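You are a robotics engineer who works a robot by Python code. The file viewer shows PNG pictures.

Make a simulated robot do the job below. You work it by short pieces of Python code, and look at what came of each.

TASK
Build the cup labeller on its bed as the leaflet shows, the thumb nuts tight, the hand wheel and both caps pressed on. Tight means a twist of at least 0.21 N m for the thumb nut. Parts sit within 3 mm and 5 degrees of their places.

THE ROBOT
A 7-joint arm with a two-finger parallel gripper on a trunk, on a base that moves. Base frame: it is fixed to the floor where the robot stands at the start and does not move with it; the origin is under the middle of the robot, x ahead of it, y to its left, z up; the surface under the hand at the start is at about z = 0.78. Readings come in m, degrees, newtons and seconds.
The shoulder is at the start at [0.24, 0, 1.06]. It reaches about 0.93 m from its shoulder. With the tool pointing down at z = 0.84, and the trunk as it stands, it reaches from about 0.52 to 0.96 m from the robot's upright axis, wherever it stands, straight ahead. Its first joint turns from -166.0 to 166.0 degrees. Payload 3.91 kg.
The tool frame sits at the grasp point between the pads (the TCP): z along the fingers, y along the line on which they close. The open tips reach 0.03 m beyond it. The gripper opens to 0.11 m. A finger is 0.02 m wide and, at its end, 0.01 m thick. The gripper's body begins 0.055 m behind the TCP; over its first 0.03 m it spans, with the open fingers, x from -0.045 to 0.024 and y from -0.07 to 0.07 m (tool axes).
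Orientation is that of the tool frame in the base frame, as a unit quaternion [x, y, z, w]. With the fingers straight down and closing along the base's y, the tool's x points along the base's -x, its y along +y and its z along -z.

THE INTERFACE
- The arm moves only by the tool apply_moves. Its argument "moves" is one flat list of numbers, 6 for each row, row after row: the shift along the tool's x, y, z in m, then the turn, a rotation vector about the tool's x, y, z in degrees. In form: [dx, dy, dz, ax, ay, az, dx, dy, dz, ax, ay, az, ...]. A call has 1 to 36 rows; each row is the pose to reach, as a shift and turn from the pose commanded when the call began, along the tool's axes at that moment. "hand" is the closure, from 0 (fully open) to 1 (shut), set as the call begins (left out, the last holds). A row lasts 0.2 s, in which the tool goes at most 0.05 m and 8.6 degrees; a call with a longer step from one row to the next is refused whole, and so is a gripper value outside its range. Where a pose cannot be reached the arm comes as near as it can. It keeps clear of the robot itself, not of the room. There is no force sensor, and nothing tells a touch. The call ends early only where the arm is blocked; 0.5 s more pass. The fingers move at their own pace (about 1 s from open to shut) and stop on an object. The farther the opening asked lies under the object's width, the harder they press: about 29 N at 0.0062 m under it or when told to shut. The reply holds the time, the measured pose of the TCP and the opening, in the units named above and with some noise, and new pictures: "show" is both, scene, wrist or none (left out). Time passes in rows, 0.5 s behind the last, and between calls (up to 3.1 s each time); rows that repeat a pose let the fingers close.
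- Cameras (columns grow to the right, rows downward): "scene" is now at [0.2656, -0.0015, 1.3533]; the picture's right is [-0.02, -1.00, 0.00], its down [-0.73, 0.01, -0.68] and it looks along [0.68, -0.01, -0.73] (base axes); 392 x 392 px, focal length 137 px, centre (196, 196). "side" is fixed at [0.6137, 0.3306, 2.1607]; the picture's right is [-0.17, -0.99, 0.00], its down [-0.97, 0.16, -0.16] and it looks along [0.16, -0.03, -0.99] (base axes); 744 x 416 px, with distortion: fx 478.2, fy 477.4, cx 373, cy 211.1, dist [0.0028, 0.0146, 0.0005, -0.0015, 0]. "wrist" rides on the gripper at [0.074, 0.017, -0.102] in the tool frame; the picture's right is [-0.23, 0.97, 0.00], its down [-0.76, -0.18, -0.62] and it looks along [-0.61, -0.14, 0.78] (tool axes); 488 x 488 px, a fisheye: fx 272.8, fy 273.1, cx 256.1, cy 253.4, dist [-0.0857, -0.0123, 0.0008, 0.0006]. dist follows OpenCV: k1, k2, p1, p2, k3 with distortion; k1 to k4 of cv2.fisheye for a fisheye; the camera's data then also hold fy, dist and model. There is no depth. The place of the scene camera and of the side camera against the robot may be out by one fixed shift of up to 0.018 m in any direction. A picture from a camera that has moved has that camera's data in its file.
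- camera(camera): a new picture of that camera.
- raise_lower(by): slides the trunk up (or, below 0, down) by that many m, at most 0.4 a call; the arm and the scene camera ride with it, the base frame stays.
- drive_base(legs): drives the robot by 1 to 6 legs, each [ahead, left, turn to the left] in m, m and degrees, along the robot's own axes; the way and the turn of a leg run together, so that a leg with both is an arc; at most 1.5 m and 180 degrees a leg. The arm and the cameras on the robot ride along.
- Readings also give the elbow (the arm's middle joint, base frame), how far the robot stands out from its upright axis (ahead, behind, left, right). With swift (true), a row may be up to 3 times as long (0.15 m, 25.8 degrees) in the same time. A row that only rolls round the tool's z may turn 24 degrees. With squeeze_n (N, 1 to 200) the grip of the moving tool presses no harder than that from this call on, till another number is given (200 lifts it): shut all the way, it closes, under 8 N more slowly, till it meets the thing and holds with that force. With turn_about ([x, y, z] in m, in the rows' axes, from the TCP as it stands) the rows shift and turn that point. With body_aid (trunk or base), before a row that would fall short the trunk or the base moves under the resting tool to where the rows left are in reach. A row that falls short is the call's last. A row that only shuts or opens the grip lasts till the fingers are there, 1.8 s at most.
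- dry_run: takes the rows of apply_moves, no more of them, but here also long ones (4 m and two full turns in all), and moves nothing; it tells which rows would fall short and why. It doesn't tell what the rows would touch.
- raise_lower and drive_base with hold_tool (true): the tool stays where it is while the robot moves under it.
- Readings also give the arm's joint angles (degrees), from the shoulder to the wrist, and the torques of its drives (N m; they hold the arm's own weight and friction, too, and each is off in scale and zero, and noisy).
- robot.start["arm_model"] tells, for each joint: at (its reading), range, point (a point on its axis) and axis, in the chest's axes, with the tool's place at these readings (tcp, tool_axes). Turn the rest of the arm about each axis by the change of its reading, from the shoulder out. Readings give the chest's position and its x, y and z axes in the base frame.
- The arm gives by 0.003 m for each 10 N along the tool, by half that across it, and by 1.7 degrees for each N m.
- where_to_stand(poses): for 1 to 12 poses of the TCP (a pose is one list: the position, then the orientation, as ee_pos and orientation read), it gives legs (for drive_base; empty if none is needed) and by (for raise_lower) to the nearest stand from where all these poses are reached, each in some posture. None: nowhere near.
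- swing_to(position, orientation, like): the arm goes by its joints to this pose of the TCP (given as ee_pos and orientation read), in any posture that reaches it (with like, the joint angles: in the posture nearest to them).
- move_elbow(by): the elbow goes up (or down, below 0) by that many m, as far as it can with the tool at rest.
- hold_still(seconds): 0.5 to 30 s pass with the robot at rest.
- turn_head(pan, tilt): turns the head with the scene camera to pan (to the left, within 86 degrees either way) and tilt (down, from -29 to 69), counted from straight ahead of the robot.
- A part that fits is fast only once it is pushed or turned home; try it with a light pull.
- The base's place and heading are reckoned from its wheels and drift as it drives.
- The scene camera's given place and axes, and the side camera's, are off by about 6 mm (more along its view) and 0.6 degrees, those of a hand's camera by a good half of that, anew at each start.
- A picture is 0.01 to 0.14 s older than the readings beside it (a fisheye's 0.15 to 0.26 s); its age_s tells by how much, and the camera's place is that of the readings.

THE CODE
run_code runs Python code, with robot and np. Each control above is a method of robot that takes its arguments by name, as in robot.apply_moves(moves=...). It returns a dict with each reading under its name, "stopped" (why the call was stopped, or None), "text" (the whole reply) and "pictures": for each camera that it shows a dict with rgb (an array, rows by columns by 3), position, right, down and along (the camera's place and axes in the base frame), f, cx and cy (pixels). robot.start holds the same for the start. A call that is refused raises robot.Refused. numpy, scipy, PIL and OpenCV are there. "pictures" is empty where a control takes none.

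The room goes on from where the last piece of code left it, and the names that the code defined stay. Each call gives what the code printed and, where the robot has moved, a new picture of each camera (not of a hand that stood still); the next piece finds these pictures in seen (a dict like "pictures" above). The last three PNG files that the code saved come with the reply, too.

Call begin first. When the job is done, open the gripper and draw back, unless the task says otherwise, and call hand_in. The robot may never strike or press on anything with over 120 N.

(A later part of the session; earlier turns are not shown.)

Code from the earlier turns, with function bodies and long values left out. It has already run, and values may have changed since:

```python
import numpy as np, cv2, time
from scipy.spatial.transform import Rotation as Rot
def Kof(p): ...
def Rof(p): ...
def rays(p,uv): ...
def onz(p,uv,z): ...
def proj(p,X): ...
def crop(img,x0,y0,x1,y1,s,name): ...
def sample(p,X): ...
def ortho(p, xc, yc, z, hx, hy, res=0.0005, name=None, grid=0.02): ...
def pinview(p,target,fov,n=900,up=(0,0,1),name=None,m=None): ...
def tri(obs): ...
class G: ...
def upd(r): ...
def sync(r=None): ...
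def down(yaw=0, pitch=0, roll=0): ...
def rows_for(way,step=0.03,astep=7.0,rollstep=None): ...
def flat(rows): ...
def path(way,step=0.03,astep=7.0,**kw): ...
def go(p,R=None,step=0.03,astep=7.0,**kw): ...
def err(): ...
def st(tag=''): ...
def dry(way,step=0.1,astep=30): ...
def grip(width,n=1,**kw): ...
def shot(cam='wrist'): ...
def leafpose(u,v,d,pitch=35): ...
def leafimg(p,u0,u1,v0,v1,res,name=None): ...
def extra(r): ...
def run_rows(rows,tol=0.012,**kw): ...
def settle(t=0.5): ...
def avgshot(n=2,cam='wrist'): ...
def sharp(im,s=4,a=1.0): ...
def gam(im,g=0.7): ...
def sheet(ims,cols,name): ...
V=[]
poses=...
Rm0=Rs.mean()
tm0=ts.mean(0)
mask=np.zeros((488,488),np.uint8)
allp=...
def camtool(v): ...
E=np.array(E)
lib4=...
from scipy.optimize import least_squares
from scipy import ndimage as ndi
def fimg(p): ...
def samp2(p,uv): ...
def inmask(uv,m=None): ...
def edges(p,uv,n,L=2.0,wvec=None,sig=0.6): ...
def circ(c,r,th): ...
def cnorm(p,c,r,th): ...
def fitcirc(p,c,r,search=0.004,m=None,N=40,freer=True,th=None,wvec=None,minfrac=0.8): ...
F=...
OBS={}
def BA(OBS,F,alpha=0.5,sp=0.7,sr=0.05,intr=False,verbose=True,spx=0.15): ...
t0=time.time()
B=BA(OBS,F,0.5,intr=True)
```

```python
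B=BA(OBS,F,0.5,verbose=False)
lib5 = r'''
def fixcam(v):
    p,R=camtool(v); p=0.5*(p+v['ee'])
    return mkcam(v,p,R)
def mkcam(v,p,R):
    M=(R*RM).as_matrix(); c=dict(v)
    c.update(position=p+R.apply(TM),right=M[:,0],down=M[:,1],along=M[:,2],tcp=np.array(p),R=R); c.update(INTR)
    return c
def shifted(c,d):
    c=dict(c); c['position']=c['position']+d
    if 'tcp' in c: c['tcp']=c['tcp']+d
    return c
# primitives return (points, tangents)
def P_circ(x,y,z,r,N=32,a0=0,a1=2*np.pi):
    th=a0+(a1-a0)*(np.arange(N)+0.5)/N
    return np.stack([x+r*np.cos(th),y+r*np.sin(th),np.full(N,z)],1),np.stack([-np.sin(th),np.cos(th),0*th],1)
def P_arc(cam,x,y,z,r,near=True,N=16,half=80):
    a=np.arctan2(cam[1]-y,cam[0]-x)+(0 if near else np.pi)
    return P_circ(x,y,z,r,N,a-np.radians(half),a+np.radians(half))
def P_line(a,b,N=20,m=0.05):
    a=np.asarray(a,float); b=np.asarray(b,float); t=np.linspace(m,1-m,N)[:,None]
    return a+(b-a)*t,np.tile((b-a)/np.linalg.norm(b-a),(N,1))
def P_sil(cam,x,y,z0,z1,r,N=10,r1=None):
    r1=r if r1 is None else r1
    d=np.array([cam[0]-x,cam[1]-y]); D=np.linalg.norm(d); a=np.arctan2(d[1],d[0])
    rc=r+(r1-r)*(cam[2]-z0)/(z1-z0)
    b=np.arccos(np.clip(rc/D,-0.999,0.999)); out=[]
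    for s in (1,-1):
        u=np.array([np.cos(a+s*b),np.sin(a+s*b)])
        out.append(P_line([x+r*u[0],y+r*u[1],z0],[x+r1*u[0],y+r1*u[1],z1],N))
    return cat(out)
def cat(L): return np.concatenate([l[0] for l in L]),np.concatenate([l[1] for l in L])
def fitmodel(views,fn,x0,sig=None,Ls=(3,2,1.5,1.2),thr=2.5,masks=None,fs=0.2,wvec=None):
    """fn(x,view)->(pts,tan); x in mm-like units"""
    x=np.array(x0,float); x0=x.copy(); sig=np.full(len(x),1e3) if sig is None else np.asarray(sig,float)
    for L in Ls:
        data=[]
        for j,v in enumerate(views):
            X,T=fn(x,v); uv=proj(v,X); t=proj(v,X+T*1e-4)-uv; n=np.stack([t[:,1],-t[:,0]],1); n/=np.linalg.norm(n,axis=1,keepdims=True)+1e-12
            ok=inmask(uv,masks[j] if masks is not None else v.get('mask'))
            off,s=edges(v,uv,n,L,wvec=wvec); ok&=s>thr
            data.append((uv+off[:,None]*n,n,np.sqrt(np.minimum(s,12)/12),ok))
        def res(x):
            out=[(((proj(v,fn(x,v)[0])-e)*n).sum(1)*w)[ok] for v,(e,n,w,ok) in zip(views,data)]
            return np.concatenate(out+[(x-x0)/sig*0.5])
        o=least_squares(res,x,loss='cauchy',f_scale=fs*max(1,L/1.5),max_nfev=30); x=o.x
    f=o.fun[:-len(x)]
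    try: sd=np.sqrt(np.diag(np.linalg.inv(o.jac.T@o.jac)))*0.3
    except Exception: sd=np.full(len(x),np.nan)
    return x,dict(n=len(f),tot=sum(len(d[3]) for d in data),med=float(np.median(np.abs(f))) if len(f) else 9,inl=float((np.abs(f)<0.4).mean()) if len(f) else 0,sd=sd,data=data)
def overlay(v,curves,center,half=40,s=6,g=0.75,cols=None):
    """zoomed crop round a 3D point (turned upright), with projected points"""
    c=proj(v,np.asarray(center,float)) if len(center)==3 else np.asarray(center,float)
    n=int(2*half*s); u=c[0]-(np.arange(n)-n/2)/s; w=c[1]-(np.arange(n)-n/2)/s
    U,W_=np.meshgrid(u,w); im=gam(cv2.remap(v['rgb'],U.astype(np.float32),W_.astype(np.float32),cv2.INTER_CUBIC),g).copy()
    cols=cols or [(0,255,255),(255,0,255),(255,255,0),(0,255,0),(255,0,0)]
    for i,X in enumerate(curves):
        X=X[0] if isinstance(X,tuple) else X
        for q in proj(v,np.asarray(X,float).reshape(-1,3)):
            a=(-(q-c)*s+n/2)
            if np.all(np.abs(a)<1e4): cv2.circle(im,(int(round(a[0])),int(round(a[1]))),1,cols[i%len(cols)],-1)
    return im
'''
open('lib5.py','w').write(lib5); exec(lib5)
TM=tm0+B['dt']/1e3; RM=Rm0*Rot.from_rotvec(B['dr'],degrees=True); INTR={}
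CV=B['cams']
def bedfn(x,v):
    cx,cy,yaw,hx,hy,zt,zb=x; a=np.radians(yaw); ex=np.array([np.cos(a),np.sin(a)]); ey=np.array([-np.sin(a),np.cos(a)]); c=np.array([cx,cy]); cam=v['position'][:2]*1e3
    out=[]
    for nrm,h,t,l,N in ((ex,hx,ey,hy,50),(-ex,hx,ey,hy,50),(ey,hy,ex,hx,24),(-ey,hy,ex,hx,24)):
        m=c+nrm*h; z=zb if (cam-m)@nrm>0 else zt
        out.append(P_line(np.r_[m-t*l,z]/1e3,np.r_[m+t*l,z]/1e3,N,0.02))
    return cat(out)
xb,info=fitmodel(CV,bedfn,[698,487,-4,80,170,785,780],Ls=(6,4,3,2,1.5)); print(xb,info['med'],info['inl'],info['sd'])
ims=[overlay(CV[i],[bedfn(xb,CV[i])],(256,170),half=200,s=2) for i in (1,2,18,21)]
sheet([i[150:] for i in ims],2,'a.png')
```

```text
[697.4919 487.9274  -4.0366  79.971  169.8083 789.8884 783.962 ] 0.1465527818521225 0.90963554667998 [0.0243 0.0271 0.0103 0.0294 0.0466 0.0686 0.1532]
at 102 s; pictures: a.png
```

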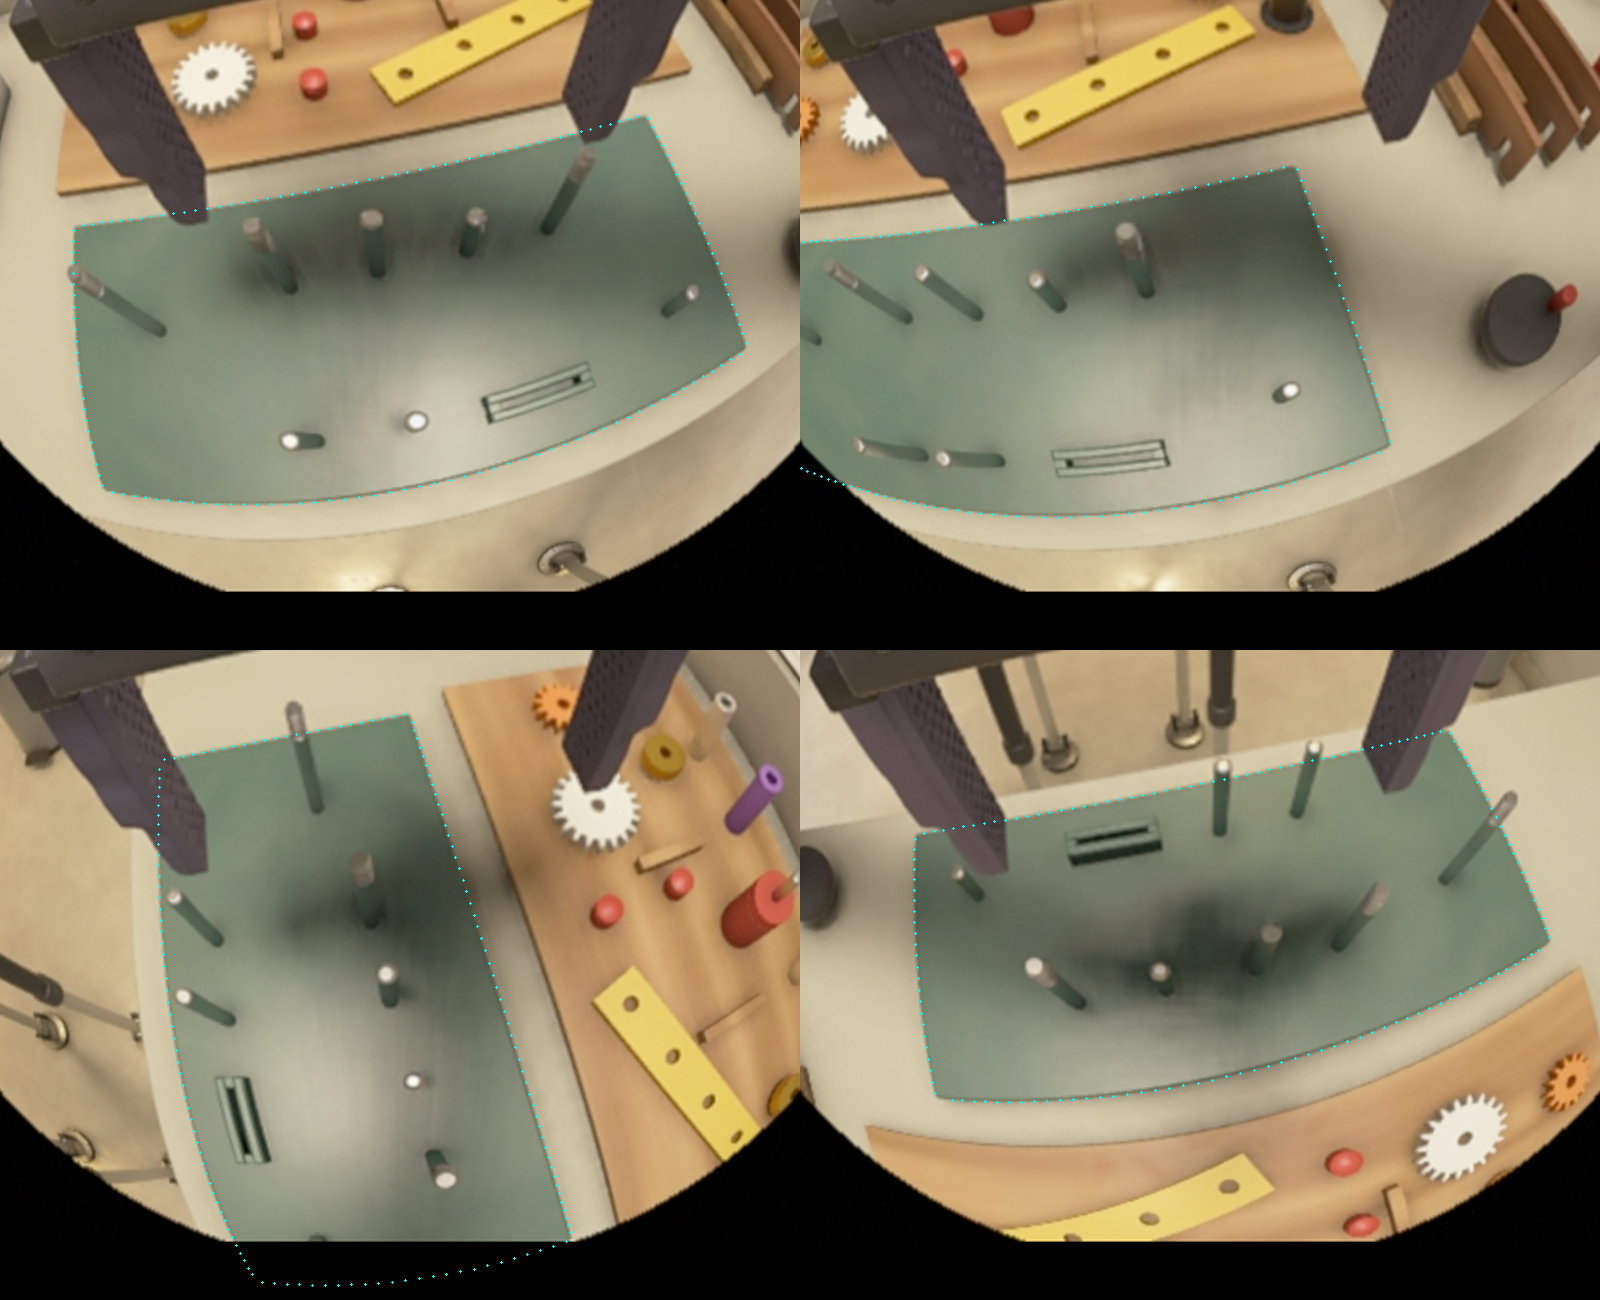

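```python
pk={'reel':((418.5,159),(102,221)),'p1':((329.5,182),(165.5,175.5)),'p2':((270.5,186),(220.5,154)),'p3':((218,187.5),(276,134.5)),'p4':((163,217),(338,137)),'f1':((311,75),(199.5,247)),'f2':((247.5,84.5),(245,237)),'cone':((110,149),(377.5,183.5))}
PIN={}
def pinfn(x,v):
    cx,cy,zt,r,rt=np.array(x)/1e3; cam=v['position']
    return cat([P_sil(cam,cx,cy,0.792,zt-0.003,r,14),P_circ(cx,cy,zt,rt,20),P_arc(cam,cx,cy,0.7898,r,True,8,60)])
a=np.radians(xb[2]); Rb=np.array([[np.cos(a),-np.sin(a)],[np.sin(a),np.cos(a)]])
ims=[]
for k,(u1,u2) in pk.items():
    X,e=tri([(CV[1],u1),(CV[21],u2)])
    x,info=fitmodel(CV,pinfn,np.r_[X*1e3,3.7,3.5],Ls=(2,1.5,1.2))
    PIN[k]=x; print(k,x.round(2),'bed frame',(Rb.T@(x[:2]-xb[:2])).round(2),'h',round(x[2]-789.8,1),round(info['med'],2),round(info['inl'],2))
    for i in (1,21): ims.append(overlay(CV[i],[pinfn(x,CV[i])],np.r_[x[:2],x[2]-15]/1e3,half=32,s=6))
sheet(ims,4,'a.png')
```

```text
reel [720.53 601.58 872.86   3.83   3.59] bed frame [ 14.98 114.99] h 83.1 0.23 0.7
p1 [730.52 530.62 864.45   3.82   3.01] bed frame [29.94 44.91] h 74.7 0.21 0.77
p2 [727.59 488.68 851.11   3.82   2.62] bed frame [29.97  2.87] h 61.3 0.19 0.76
p3 [724.58 445.84 829.88   3.82   2.59] bed frame [ 29.98 -40.07] h 40.1 0.19 0.78
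p4 [721.59 403.94 864.19   3.81   3.04] bed frame [ 29.95 -82.08] h 74.4 0.2 0.79
f1 [653.02 539.1  849.5    3.76   2.47] bed frame [-47.97  47.92] h 59.7 0.24 0.71
f2 [650.   496.23 850.     3.77   2.66] bed frame [-47.96   4.93] h 60.2 0.26 0.72
cone [653.84 362.79 819.05   3.85   2.45] bed frame [ -34.73 -127.9 ] h 29.2 0.21 0.77
at 102 s; pictures: a.png
```

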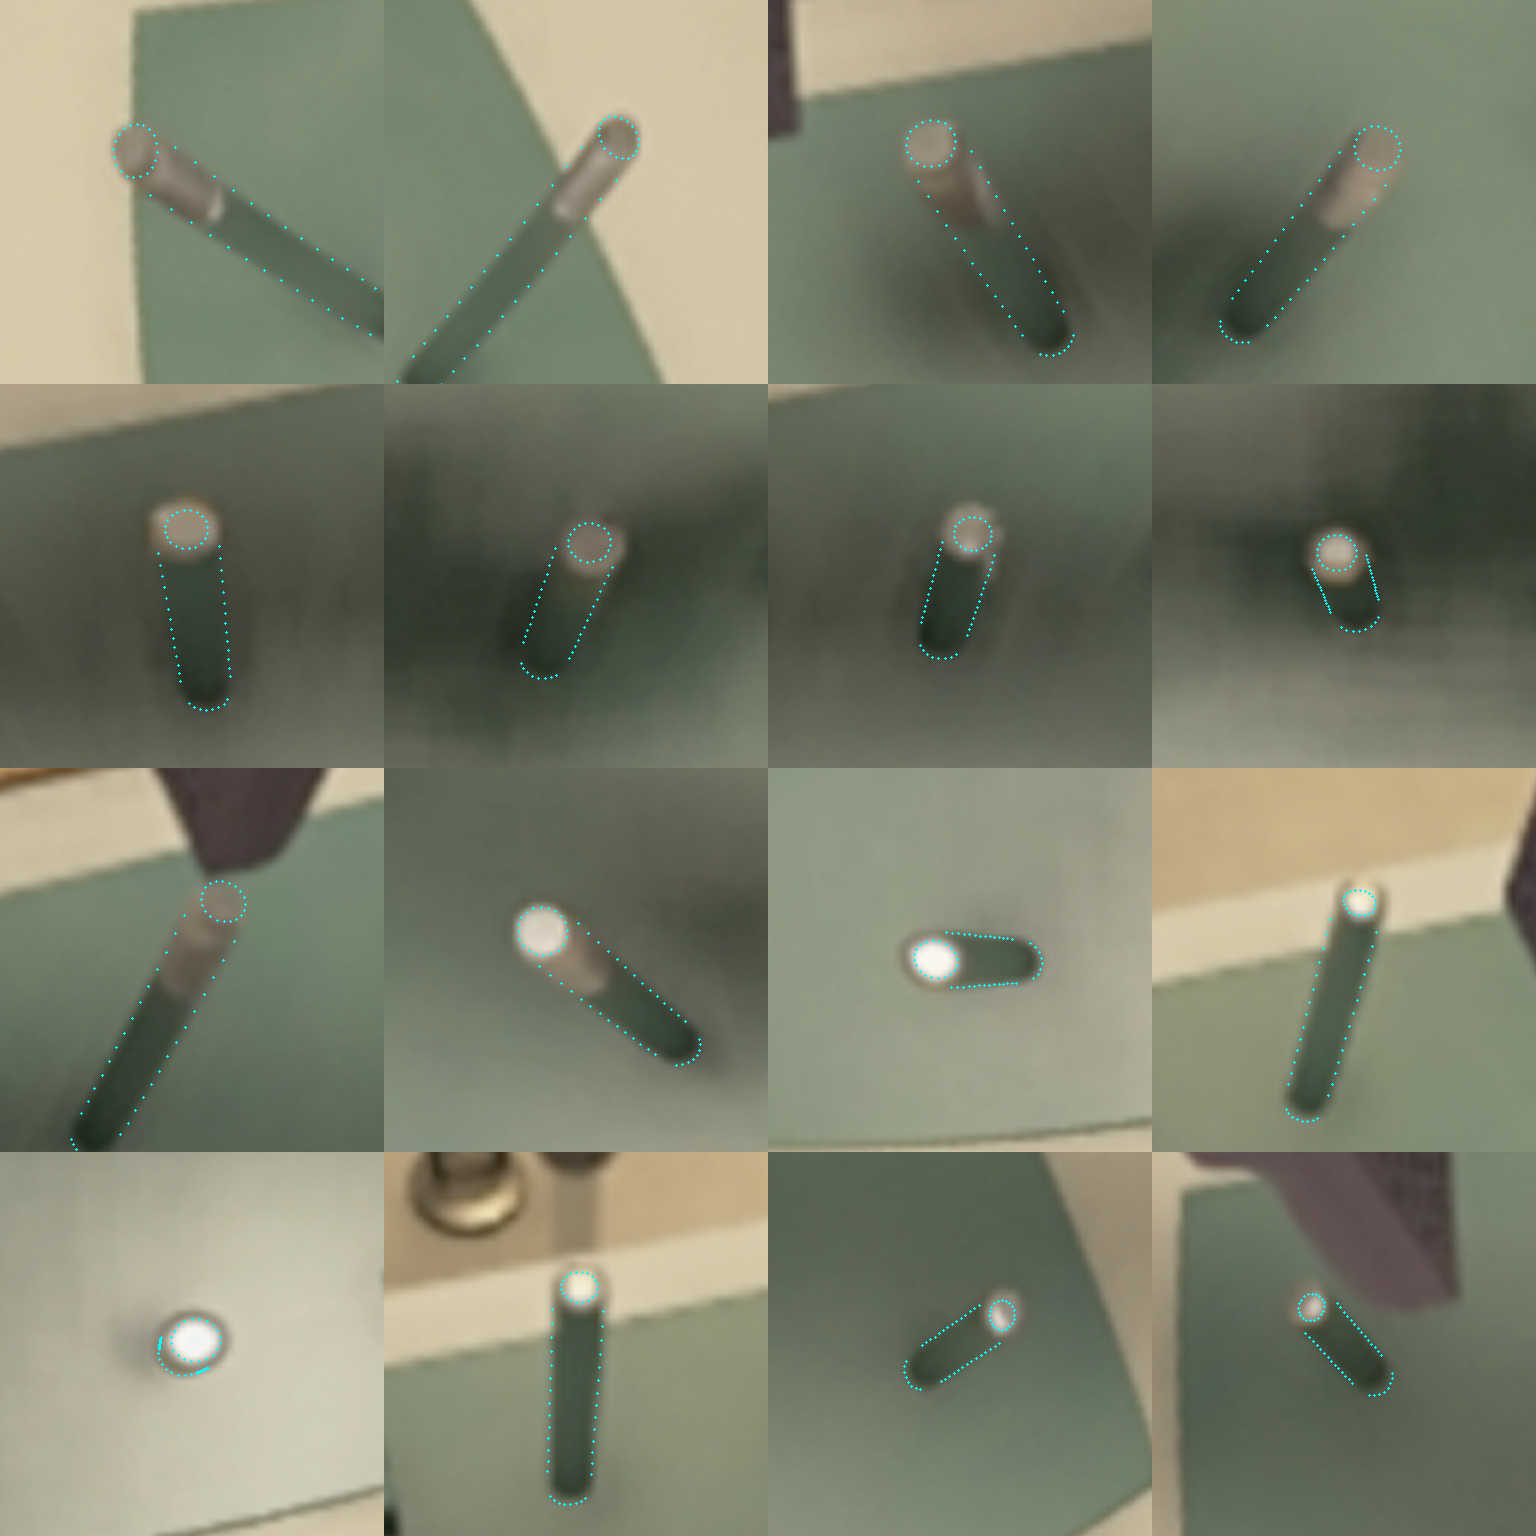

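```python
ZB=789.3
def cylfn(hole=True,z0=ZB):
    def fn(x,v):
        cx,cy,zt,r,rh=np.array(x[:5])/1e3; cam=v['position']
        L=[P_sil(cam,cx,cy,z0/1e3+0.001,zt-0.001,r,8),P_circ(cx,cy,zt,r,24),P_arc(cam,cx,cy,z0/1e3,r,True,10,70)]
        if hole: L.append(P_circ(cx,cy,zt,rh,20))
        return cat(L)
    return fn
def fromtop(top,base,zt):
    return None
v7=CV[7]
def init(topxy,basexy):
    # from the ortho picture of view 7 at z=.79 (old camera): top centre and base centre
    b=onz(v7,proj(V[7],np.r_[basexy,0.79]),ZB/1e3); d=rays(v7,proj(V[7],np.r_[topxy,0.79]))[0]; o=v7['position']
    t=((b-o)[:2]@d[:2])/(d[:2]@d[:2]); return (o+t*d)*1e3
PT={}
ims=[]
for k,top,base,r_ in [('sp1',(0.9863,0.592),(0.9645,0.5655),7),('sp2',(0.972,0.376),(0.953,0.393),7),('pu1',(0.981,0.5195),(0.960,0.508),8.5),('pu2',(0.9665,0.304),(0.949,0.336),8.5)]:
    X=init(top,base); x,info=fitmodel(CV,cylfn(),np.r_[X,r_,4.4],Ls=(5,3,2,1.5,1.2)); PT[k]=x; print(k,X,x.round(2),round(x[2]-ZB,1),round(info['med'],2),round(info['inl'],2))
    ims.append(overlay(CV[13],[cylfn()(x,CV[13])],np.r_[x[:2],(x[2]+ZB)/2]/1e3,half=32,s=6))
for k in ('nut1','nut2','nut3'):
    x,info=fitmodel(CV,cylfn(),np.r_[B['X'][k]*1e3,15,4.3]); PT[k]=x; print(k,x.round(2),round(x[2]-ZB,1),round(info['med'],2),round(info['inl'],2))
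    vv=CV[8 if k=='nut3' else 6]
    ims.append(overlay(vv,[cylfn()(x,vv)],np.r_[x[:2],(x[2]+ZB)/2]/1e3,half=32,s=6))
for k,xy in (('cap1',(0.8445,0.4945)),('cap2',(0.8935,0.4905))):
    X=onz(v7,proj(V[7],np.r_[xy,0.79]),0.80)*1e3
    x,info=fitmodel(CV,cylfn(False),np.r_[X,8,4.3],Ls=(4,3,2,1.5)); PT[k]=x; print(k,x.round(2),round(x[2]-ZB,1),round(info['med'],2),round(info['inl'],2))
    ims.append(overlay(CV[1 if k=='cap1' else 13],[],np.r_[x[:2],(x[2]+ZB)/2]/1e3,half=16,s=12))
ims.append(overlay(CV[13],[],[0.922,0.447,0.82],half=40,s=4.8))
ims.append(overlay(CV[4],[],[0.872,0.273,0.81],half=32,s=6))
ims.append(overlay(CV[3],[],[0.95,0.27,0.81],half=32,s=6))
sheet(ims,4,'a.png')
```

```text
sp1 [963.317  565.4659 838.5909] [963.24 565.49 838.49   8.06   4.07] 49.2 0.25 0.7
sp2 [951.4736 392.4071 837.7793] [950.84 392.52 838.61   8.07   4.13] 49.3 0.23 0.75
pu1 [958.7751 507.3582 838.7173] [959.27 507.8  837.4    9.3    4.11] 48.1 0.19 0.86
pu2 [946.7603 334.8803 837.9652] [946.88 334.7  837.44   9.32   4.05] 48.1 0.19 0.83
nut1 [949.53 618.55 800.83  14.99   4.14] 11.5 0.23 0.7
nut2 [927.56 567.19 800.81  14.75   4.31] 11.5 0.28 0.63
nut3 [910.66 315.8  801.21  14.86   4.11] 11.9 0.24 0.66
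cap1 [843.4  493.22 799.25   7.94   4.3 ] 10.0 0.21 0.8
cap2 [891.42 489.25 799.32   7.92   4.3 ] 10.0 0.23 0.76
at 102 s; pictures: a.png
```

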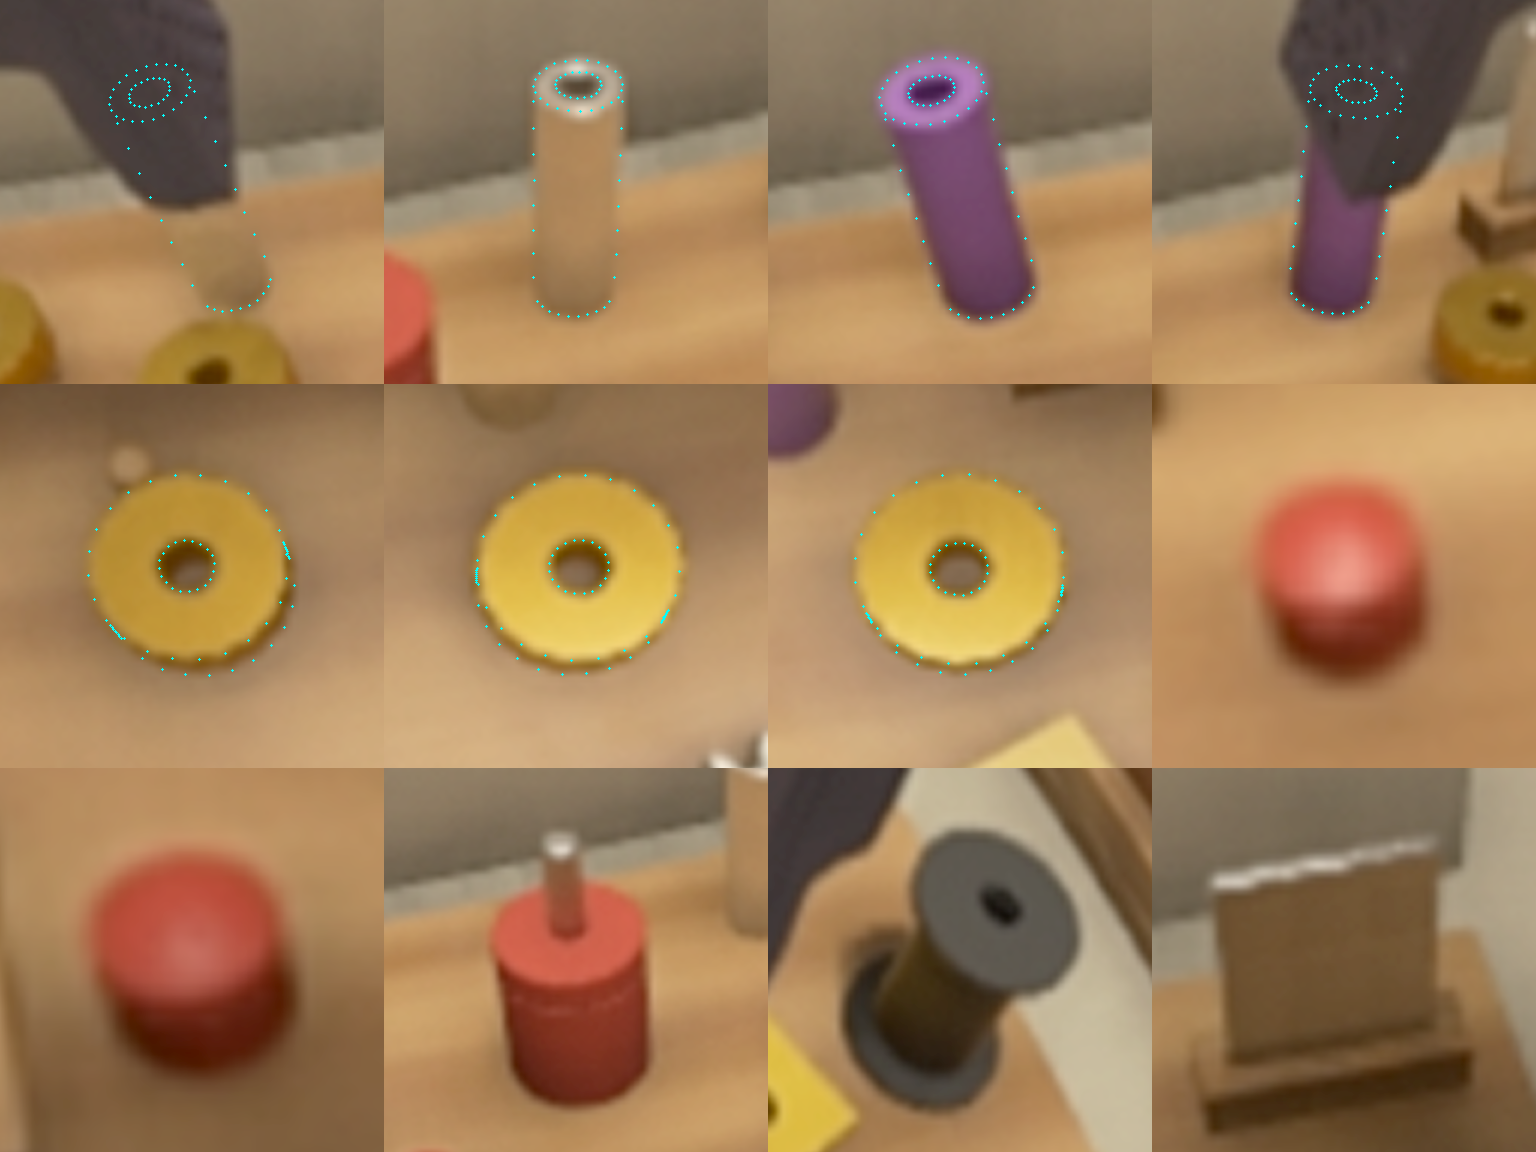

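```python
ims=[]
def redfn(x,v):
    cx,cy,zt,r,za,ra=np.array(x)/1e3; cam=v['position']
    return cat([P_sil(cam,cx,cy,ZB/1e3+0.001,zt-0.001,r,8),P_circ(cx,cy,zt,r,28),P_arc(cam,cx,cy,ZB/1e3,r,True,10,70),P_sil(cam,cx,cy,zt+0.002,za-0.002,ra,6),P_circ(cx,cy,za,ra-0.001,12)])
X=init((0.9345,0.4455),(0.925,0.448)); print(X)
x,info=fitmodel(CV,redfn,[923.5,447.5,827,15,848,3.7],Ls=(5,3,2,1.5,1.2)); PT['red']=x; print(x.round(2),x[2]-ZB,x[4]-ZB,info['med'],info['inl'])
for i in (13,10,1,8): ims.append(overlay(CV[i],[redfn(x,CV[i])],np.r_[x[:2],815]/1e3,half=40,s=4.8))
def spoolfn(x,v):
    cx,cy,zt,r,rh,rw,rb=np.array(x)/1e3; cam=v['position']
    return cat([P_arc(cam,cx,cy,zt,r,False,20,85),P_circ(cx,cy,zt,rh,16),P_arc(cam,cx,cy,ZB/1e3,rb,True,14,80),P_sil(cam,cx,cy,ZB/1e3+0.008,ZB/1e3+0.02,rw,5)])
X=init((0.8727,0.2385),(0.8735,0.274)); print(X)
x,info=fitmodel(CV,spoolfn,np.r_[X,17,4.3,12,17],Ls=(5,3,2,1.5,1.2)); PT['spool']=x; print(x.round(2),x[2]-ZB,info['med'],info['inl'])
for i in (3,8,2,10): ims.append(overlay(CV[i],[spoolfn(x,CV[i])],np.r_[x[:2],810]/1e3,half=40,s=4.8))
def barfn(x,v):
    cx,cy,yaw,hl,hw,zt=x[:6]; a=np.radians(yaw); ex=np.array([np.cos(a),np.sin(a)]); ey=np.array([-np.sin(a),np.cos(a)]); c=np.array([cx,cy])
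    out=[]
    for nrm,h,t,l,N in ((ex,hw,ey,hl,24),(-ex,hw,ey,hl,24),(ey,hl,ex,hw,8),(-ey,hl,ex,hw,8)):
        m=c+nrm*h; out.append(P_line(np.r_[m-t*l,zt]/1e3,np.r_[m+t*l,zt]/1e3,N,0.05))
    for s in x[6:10]: q=c+ey*s; out.append(P_circ(q[0]/1e3,q[1]/1e3,zt/1e3,x[10]/1e3,16))
    return cat(out)
x,info=fitmodel(CV,barfn,[851.3,380,14.8,79,14,793.6,63.5,21.5,-21.5,-63.5,4.5]); PT['bar']=x; print(x.round(2),info['med'],info['inl'])
for k in ('wg','og'):
    c=B['X'][k]; ims.append(np.asarray(ortho(CV[6],c[0],c[1],c[2],0.032,0.032,res=0.064/384,grid=0)))
    th=np.radians(np.arange(0,360,0.5))
    for rr in ([0.022,0.023,0.024,0.025,0.026,0.027,0.028] if k=='wg' else [0.015,0.016,0.017,0.018,0.019,0.020,0.021]):
        s=samp2(CV[6],proj(CV[6],circ(c,rr,th)))[:,2 if k=='wg' else 0]; f=np.fft.rfft(s-s.mean()); n=np.abs(f[8:40]).argmax()+8
        print(k,rr,'teeth',n,'amp',round(abs(f[n])/360,1),'mean',s.mean().round(),'phase',round(np.degrees(-np.angle(f[n]))/n,2))
ims.append(overlay(CV[2],[],[0.632,0.235,0.80],half=40,s=4.8))
ims.append(overlay(CV[21],[],[0.632,0.235,0.80],half=40,s=4.8))
sheet(ims,4,'a.png')
```

```text
[923.3576 447.712  830.0129]
[923.99 447.68 827.07  15.88 849.11   3.79] 37.767853159714036 59.807143838591855 0.18049308550273446 0.8078101071975498
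[871.2098 273.4409 827.528 ]
[870.84 272.84 827.5   17.49   4.22  11.26  18.29] 38.199577872677196 0.18413662350952228 0.8068331143232589
[851.39 379.88  14.74  79.05  14.05 793.48  63.41  21.5  -21.43 -63.36   4.44] 0.09734414843874903 0.9719165085388994
wg 0.022 teeth 20 amp 44.0 mean 169.0 phase -4.58
wg 0.023 teeth 20 amp 69.6 mean 142.0 phase -4.53
wg 0.024 teeth 20 amp 67.8 mean 137.0 phase -4.56
wg 0.025 teeth 20 amp 57.6 mean 131.0 phase -4.56
wg 0.026 teeth 20 amp 39.4 mean 120.0 phase -4.51
wg 0.027 teeth 20 amp 16.0 mean 108.0 phase -4.44
wg 0.028 teeth 20 amp 2.6 mean 104.0 phase -4.17
og 0.015 teeth 14 amp 41.5 mean 188.0 phase -0.41
og 0.016 teeth 14 amp 45.1 mean 180.0 phase -0.42
og 0.017 teeth 14 amp 39.3 mean 177.0 phase -0.42
og 0.018 teeth 14 amp 26.8 mean 173.0 phase -0.48
og 0.019 teeth 14 amp 12.3 mean 169.0 phase -0.58
og 0.02 teeth 14 amp 6.1 mean 171.0 phase -0.72
og 0.021 teeth 14 amp 3.5 mean 174.0 phase -0.92
at 102 s; pictures: a.png
```

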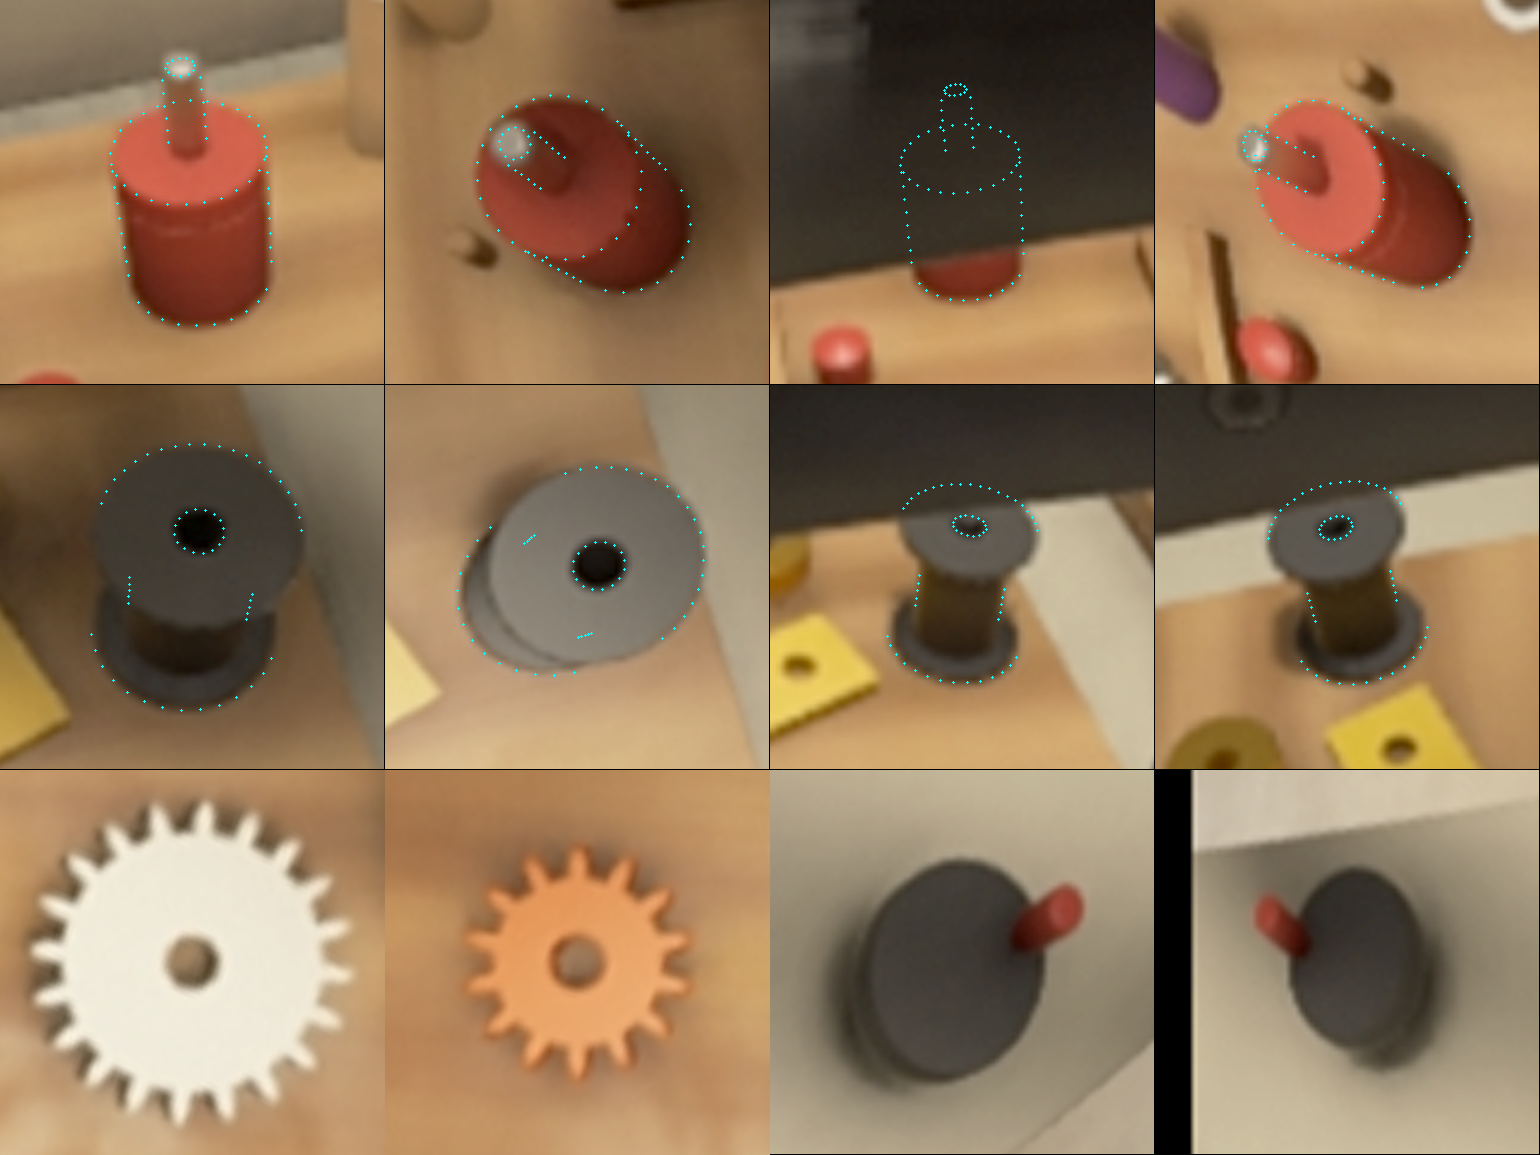

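```python
go([0.80,0.75,0.95],down(-4))
ims=[]; FW=[]
def toolcam(v): return mkcam(v,np.zeros(3),Rot.identity())
for w_ in (0.11,0.06,0.03,0.0):
    grip(w_); v=avgshot(); FW.append(v); c=toolcam(v); h=G.w/2; print(w_,G.w)
    L=[]
    for s in (1,-1):
        L.append(cat([P_line([0.01,s*h,0.03],[0.01,s*h,-0.03],13,0),P_line([-0.01,s*h,0.03],[-0.01,s*h,-0.03],13,0),P_line([0.01,s*h,0.03],[-0.01,s*h,0.03],5,0),P_line([0.01,s*h,0.03],[0.01,s*(h+0.01),0.03],5,0)]))
    ims.append(overlay(c,L+[np.array([[0,0,0],[0,0,0.03]])],(265,245),half=150,s=2.8,g=0.55)[200:680])
sheet(ims,2,'a.png')
```

```text
0.11 0.1099
0.06 0.06
0.03 0.03
0.0 0.0
at 109 s; pictures: scene, wrist, side, a.png
```

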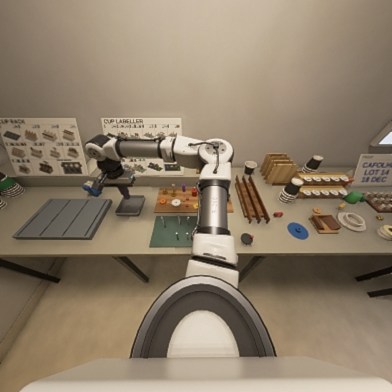

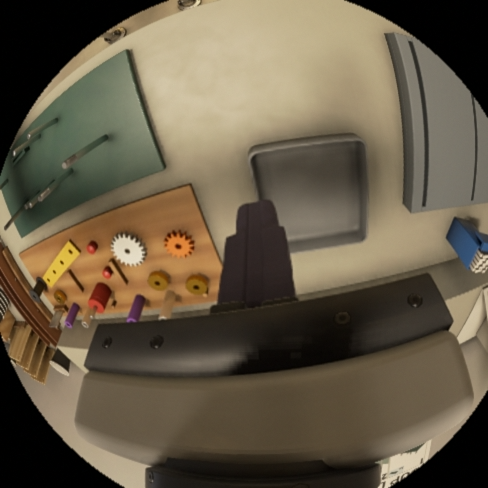

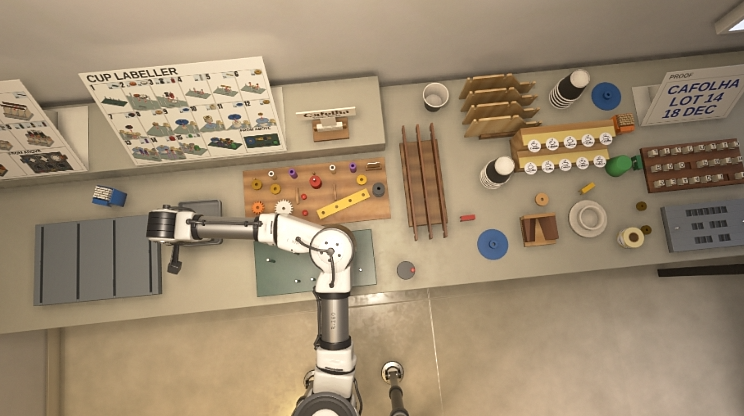

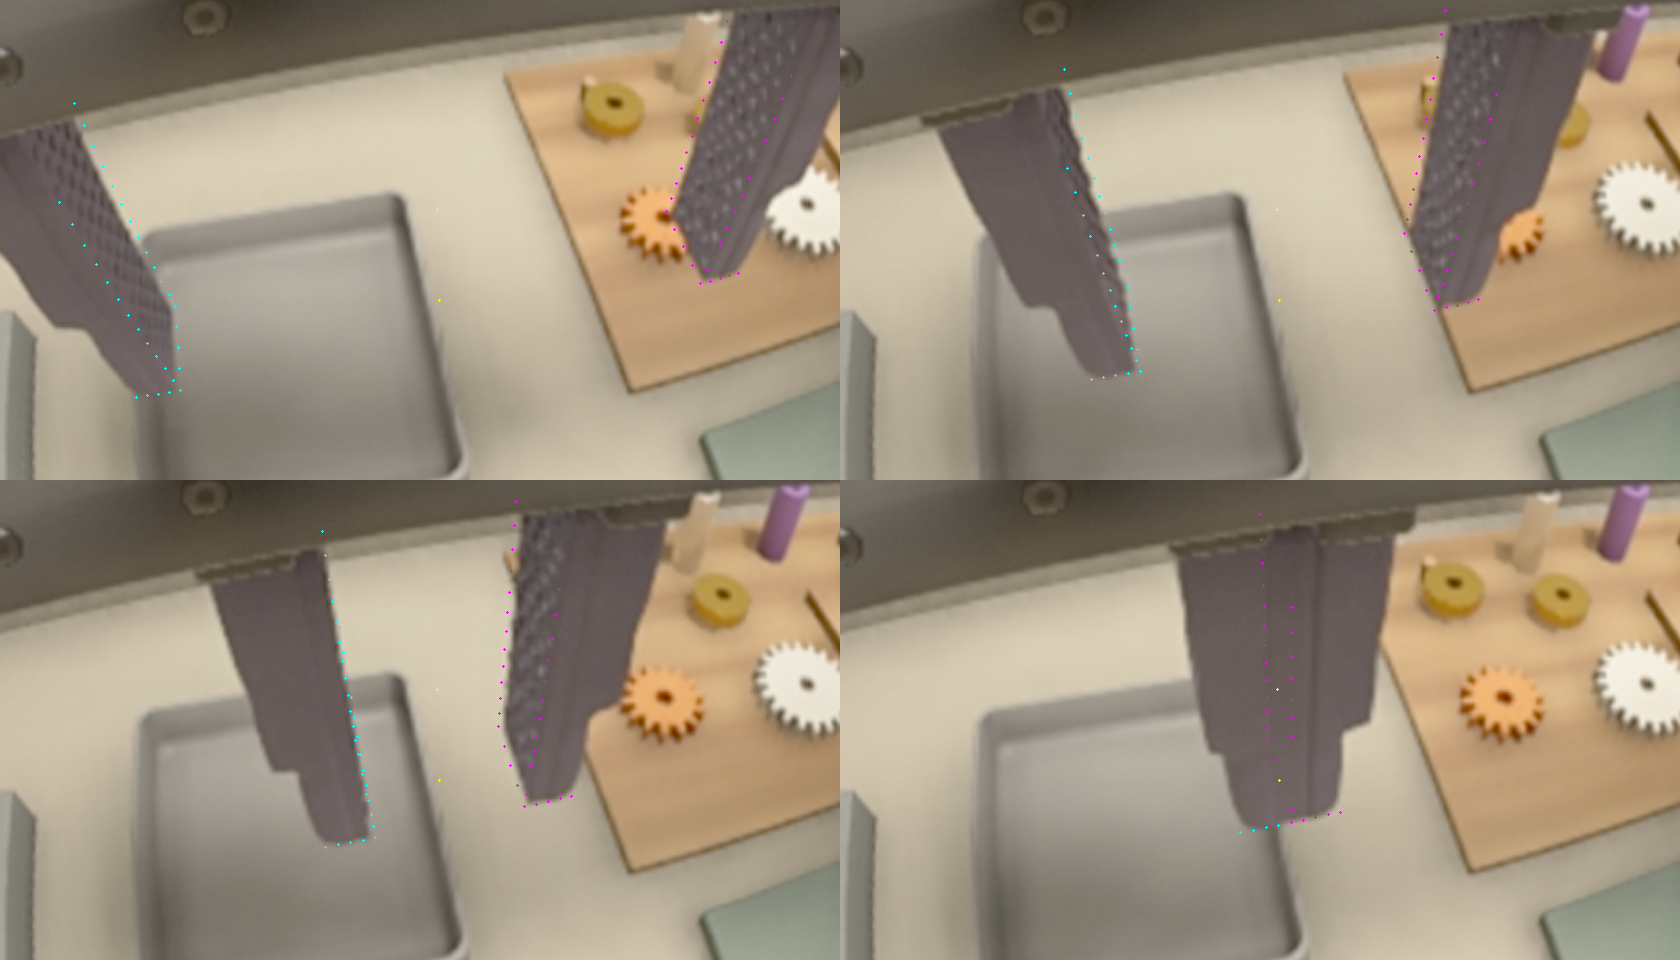

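```python
def boardfn(x,v):
    return bedfn(x,v)
xo,info=fitmodel(CV,boardfn,[892,450,-4,90,210,789.3,784],Ls=(8,5,3,2,1.5)); print('board',xo.round(2),info['med'],info['inl'])
lib6 = r'''
def hullmask(m,c,X,pad=3):
    uv=proj(c,np.asarray(X,float).reshape(-1,3)); h=cv2.convexHull(np.round(uv).astype(np.int32))
    cv2.fillConvexPoly(m,h,0); 
    if pad: cv2.polylines(m,[h],True,0,2*pad)
def box(x0,x1,y0,y1,z0,z1): return np.array([[x,y,z] for x in (x0,x1) for y in (y0,y1) for z in np.linspace(z0,z1,4)])
def toolcam(v): return mkcam(v,np.zeros(3),Rot.identity())
def gmask(v,pad=2):
    m=np.zeros((488,488),np.uint8); cv2.circle(m,(256,253),252,1,-1)
    cv2.fillPoly(m,[np.array([(0,488),(60,380),(88,312),(160,311),(260,298),(382,276),(440,258),(455,275),(460,330),(488,400),(488,488)])],0)
    c=toolcam(v); h=v['w']/2
    for s in (1,-1):
        hullmask(m,c,box(-0.01,0.01,s*h,s*(h+0.0105),0.008,0.03),pad)
        hullmask(m,c,box(-0.01,0.01,s*h,s*(h+0.017),-0.04,0.0135),pad)
    return m
def cylpts(x,y,z0,z1,r):
    return np.concatenate([P_circ(x,y,z,r,16)[0] for z in (z0,z1)])
class W_: pass
# world landmarks: name -> dict(fn(view)->(pts,tan), occ: list of point clouds that hide what is behind)
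def world_pts(v,skip=()):
    out=[]
    for k,l in LM.items():
        if k in skip or l.get('fn') is None: continue
        X,T=l['fn'](v); uv=proj(v,X); keep=inmask(uv,v['mask'])&(np.linalg.norm(X-v['position'],axis=1)<0.45)
        keep&=((X-v['position'])@v['along']>0.02)
        if not keep.any(): continue
        for k2,l2 in LM.items():
            if k2==k or k2 in skip or 'cyl' not in l2: continue
            for (cx,cy,z0,z1,r) in l2['cyl']:
                keep&=~hidden(v['position'],X,cx,cy,z0,z1,r+0.0015)
        out.append((X[keep],T[keep]))
    return cat(out)
def hidden(o,X,cx,cy,z0,z1,r):
    d=X-o
    ta=(z1-o[2])/d[:,2]; tb=np.minimum((z0-o[2])/d[:,2],0.995)
    t=((cx-o[0])*d[:,0]+(cy-o[1])*d[:,1])/np.maximum(d[:,0]**2+d[:,1]**2,1e-12)
    t=np.clip(t,ta,np.maximum(tb,ta))
    return (tb>ta)&(np.hypot(o[0]+t*d[:,0]-cx,o[1]+t*d[:,1]-cy)<r)
def locate(v,skip=(),Ls=(4,2.5,1.5,1.2),sp=1.0,sr=0.06,init=None,verbose=False):
    """refine the tool pose of a wrist picture against the landmarks"""
    p,R=camtool(v); p=0.5*(p+v['ee'])
    p=G.OR.apply(p)+G.Op; R=G.OR*R
    c=mkcam(v,p,R); m=gmask(v); c['mask']=m
    if G.held is not None:
        tc=toolcam(v)
        for X in G.held['hull']: hullmask(m,tc,X,3)
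    samp2(c,np.zeros((1,2)))
    x=np.zeros(6) if init is None else np.array(init,float); sig=np.r_[sp,sp,min(sp,1.0),0.06,0.06,sr]
    def cam(x): 
        q=mkcam(c,p+x[:3]/1e3,Rot.from_rotvec(x[3:],degrees=True)*R); return q
    for L in Ls:
        q=cam(x); X,T=world_pts(q,skip); uv=proj(q,X); t=proj(q,X+T*1e-4)-uv; n=np.stack([t[:,1],-t[:,0]],1); n/=np.linalg.norm(n,axis=1,keepdims=True)+1e-12
        off,s=edges(q,uv,n,L); ok=s>2.5; tot=len(ok); e=(uv+off[:,None]*n)[ok]; n=n[ok]; X=X[ok]; w=np.sqrt(np.minimum(s[ok],12)/12)
        fs=0.2*max(1,L/1.5)
        def res(x):
            f=((proj(cam(x),X)-e)*n).sum(1)*w
            f=np.sign(f)*fs*np.sqrt(np.log1p((f/fs)**2))
            return np.r_[f,x/sig*0.5]
        o=least_squares(res,x,max_nfev=25); x=o.x
    q=cam(x); f=((proj(q,X)-e)*n).sum(1)*w
    q['fit']=dict(x=x,n=len(f),tot=tot,inl=float((np.abs(f)<0.4).mean()),sd=np.sqrt(np.diag(np.linalg.inv(o.jac.T@o.jac)))*0.6,X=X)
    if verbose: print('loc',(q['tcp']*1e3).round(2),'corr',x.round(2),'n',len(f),'/',tot,'inl %.2f'%q['fit']['inl'],'sd',q['fit']['sd'][:3].round(2))
    return q
def look(n=1,**kw):
    v=avgshot(n); G.v=locate(v,**kw); return G.v
def yawof(R): 
    y=R.apply([0,1,0]); return np.degrees(np.arctan2(-y[0],y[1]))
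'''
open('lib6.py','w').write(lib6); exec(lib6)
G.OR=Rot.identity(); G.Op=np.zeros(3); G.held=None
LM={}
LM['bed']=dict(fn=lambda v:bedfn(xb,v)); LM['board']=dict(fn=lambda v:bedfn(xo,v))
def addpin(k,z0=0.792):
    x=PIN[k]; cx,cy,zt,r,rt=x/1e3
    LM['pin_'+k]=dict(fn=lambda v:cat([P_sil(v['position'],cx,cy,z0,zt-0.003,r,12)]+([P_arc(v['position'],cx,cy,0.7898,r,True,5,60)] if z0<0.793 else [])),cyl=[(cx,cy,0.79,zt,0.004)])
for k in PIN: addpin(k)
def addcyl(k,x,z0=ZB,hole=True):
    x=np.array(x); f=cylfn(hole,z0); LM[k]=dict(fn=lambda v:f(x,v),cyl=[(x[0]/1e3,x[1]/1e3,z0/1e3,x[2]/1e3,x[3]/1e3)])
for k in ('sp1','sp2','pu1','pu2','nut1','nut2','nut3'): addcyl(k,PT[k])
for k in ('cap1','cap2'): addcyl(k,PT[k],hole=False)
x=PT['red']; LM['red']=dict(fn=lambda v,x=x:redfn(x,v),cyl=[(x[0]/1e3,x[1]/1e3,0.789,0.827,0.016),(x[0]/1e3,x[1]/1e3,0.827,0.849,0.004)])
x=PT['spool']; LM['spool']=dict(fn=lambda v,x=x:cat([P_arc(v['position'],x[0]/1e3,x[1]/1e3,x[2]/1e3,x[3]/1e3,False,20,85),P_circ(x[0]/1e3,x[1]/1e3,x[2]/1e3,x[4]/1e3,16)]),cyl=[(x[0]/1e3,x[1]/1e3,0.789,0.827,0.018)])
x=PT['bar']; LM['bar']=dict(fn=lambda v,x=x:barfn(x,v))
for k,r_ in (('wg',0.027),('og',0.0195)):
    c=B['X'][k]; LM[k]=dict(fn=lambda v,c=c:P_circ(c[0],c[1],c[2],0.00425,20),cyl=[(c[0],c[1],0.789,c[2],r_)])
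t0=time.time()
for i in (0,1,5,6,8,10,18,21):
    q=locate(V[i],verbose=True); print('   vs BA',((q['position']-CV[i]['position'])*1e3).round(2))
print(time.time()-t0)
grip(0.06)
go([0.7276,0.4887,0.93],down(86))
q=look(verbose=True); p0=q['tcp'].copy(); c0=G.cp.copy()
for d in [(0.5,0,0)]*4+[(-0.5,0,0)]*4+[(0,0.5,0)]*3+[(0,-0.5,0)]*3+[(0,0,-2)]*3:
    go(G.cp+np.array(d)/1e3); q=look(); print('cmd',((G.cp-c0)*1e3).round(2),'vis',((q['tcp']-p0)*1e3).round(2),'ee',((G.p-p0)*1e3).round(2),'cam',((camtool(V[0]|{k:G.v[k] for k in ()})[0]*0)),'corr',q['fit']['x'].round(2))
```

```text
board [893.45 453.58  -4.03  92.23 210.1  786.39 781.5 ] 0.15531264822793084 0.8505421970768505
loc [720.98 580.43 930.77] corr [-0.52  0.8   0.07 -0.01 -0.02 -0.02] n 561 / 572 inl 0.85 sd [0.15 0.16 0.19]
   vs BA [-0.19  0.17  0.18]
loc [721.75 480.45 930.75] corr [-0.05 -0.26  0.09  0.01  0.    0.01] n 625 / 660 inl 0.84 sd [0.14 0.15 0.13]
   vs BA [-0.04 -0.24  0.25]
loc [850.96 581.25 919.61] corr [-0.09 -0.23 -0.54  0.   -0.03 -0.03] n 968 / 1008 inl 0.84 sd [0.13 0.09 0.14]
   vs BA [-0.02 -0.08  0.01]
loc [950.24 578.72 929.92] corr [-0.14 -0.27 -0.69  0.04 -0.03  0.01] n 942 / 1015 inl 0.80 sd [0.16 0.11 0.17]
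   vs BA [-0.17 -0.18 -0.15]
loc [940.6  300.13 929.69] corr [-0.11 -0.04  0.53  0.02 -0.01 -0.05] n 656 / 690 inl 0.72 sd [0.16 0.14 0.19]
   vs BA [-0.07  0.07 -0.12]
loc [840.45 439.85 940.45] corr [-0.98  0.25 -0.61 -0.02  0.   -0.08] n 915 / 951 inl 0.83 sd [0.13 0.12 0.12]
   vs BA [-0.07 -0.01 -0.49]
loc [741.71 520.73 940.43] corr [ 0.02  0.    0.76  0.01 -0.07  0.03] n 876 / 945 inl 0.86 sd [0.12 0.14 0.14]
   vs BA [-0.15 -0.03 -0.26]
loc [701.6  468.61 939.91] corr [ 0.99 -0.12  0.32  0.05 -0.06  0.03] n 514 / 545 inl 0.89 sd [0.16 0.14 0.17]
   vs BA [-0.19 -0.23 -0.3 ]
1.2757093906402588
loc [728.36 487.52 928.94] corr [-0.99 -0.54  0.82 -0.05  0.01  0.1 ] n 1042 / 1084 inl 0.83 sd [0.11 0.12 0.13]
cmd [0.5 0.  0. ] vis [1.22 0.14 1.08] ee [ 0.74 -0.52  1.56] cam [0. 0. 0.] corr [ 0.03  0.32 -0.22 -0.   -0.01  0.11]
cmd [1. 0. 0.] vis [1.2  0.12 1.06] ee [ 0.64 -0.52  1.56] cam [0. 0. 0.] corr [ 0.06  0.3  -0.24  0.   -0.01  0.11]
cmd [1.5 0.  0. ] vis [1.2  1.06 1.  ] ee [0.54 2.18 0.16] cam [0. 0. 0.] corr [ 0.49 -0.27  0.41 -0.02  0.02  0.07]
cmd [2. 0. 0.] vis [2.31 1.05 1.04] ee [1.44 1.68 0.86] cam [0. 0. 0.] corr [-0.02  0.04 -0.49  0.02 -0.03  0.07]
cmd [1.5 0.  0. ] vis [2.31 1.04 1.07] ee [1.44 1.68 0.86] cam [0. 0. 0.] corr [-0.02  0.03 -0.46  0.02 -0.03  0.07]
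cmd [1. 0. 0.] vis [1.26 1.2  1.07] ee [ 2.24  0.78 -0.44] cam [0. 0. 0.] corr [-0.84  0.42  1.02  0.03 -0.04  0.1 ]
cmd [0.5 0.  0. ] vis [1.3  1.17 1.05] ee [ 2.24  0.78 -0.44] cam [0. 0. 0.] corr [-0.79  0.4   0.99  0.03 -0.03  0.1 ]
cmd [0. 0. 0.] vis [0.34 1.18 1.09] ee [0.24 1.08 1.66] cam [0. 0. 0.] corr [-0.74  0.7  -0.05  0.   -0.04  0.1 ]
cmd [0.  0.5 0. ] vis [0.33 1.16 1.08] ee [0.24 1.08 1.66] cam [0. 0. 0.] corr [-0.79  0.68 -0.06  0.   -0.05  0.1 ]
cmd [0. 1. 0.] vis [0.31 2.15 1.  ] ee [-0.06  1.68  1.36] cam [0. 0. 0.] corr [-0.92  0.41 -0.11 -0.01  0.01  0.12]
cmd [0.  1.5 0. ] vis [0.28 2.17 1.  ] ee [-0.16  1.68  1.36] cam [0. 0. 0.] corr [-0.9   0.43 -0.12 -0.01  0.01  0.11]
cmd [0. 1. 0.] vis [0.29 2.14 1.  ] ee [-0.16  1.68  1.36] cam [0. 0. 0.] corr [-0.88  0.4  -0.12 -0.    0.01  0.12]
cmd [0.  0.5 0. ] vis [0.27 2.14 1.  ] ee [-0.16  1.68  1.36] cam [0. 0. 0.] corr [-0.9   0.4  -0.12 -0.    0.01  0.12]
cmd [0. 0. 0.] vis [0.17 1.17 0.93] ee [0.24 0.68 0.96] cam [0. 0. 0.] corr [-0.29  0.51 -0.19  0.01  0.04 -0.02]
cmd [ 0.  0. -2.] vis [ 0.33  1.05 -0.49] ee [ 0.14  0.58 -1.14] cam [0. 0. 0.] corr [ 0.38  0.17  0.54 -0.01 -0.03  0.03]
cmd [ 0.  0. -4.] vis [ 0.32  1.05 -2.48] ee [ 0.54  1.68 -3.14] cam [0. 0. 0.] corr [-0.1  -0.33  0.04 -0.03 -0.05  0.07]
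cmd [ 0.  0. -6.] vis [ 0.32  0.64 -5.12] ee [-0.56  0.08 -6.24] cam [0. 0. 0.] corr [-0.14  0.2   0.56  0.03 -0.01  0.07]
at 129 s; pictures: scene, wrist, side
```

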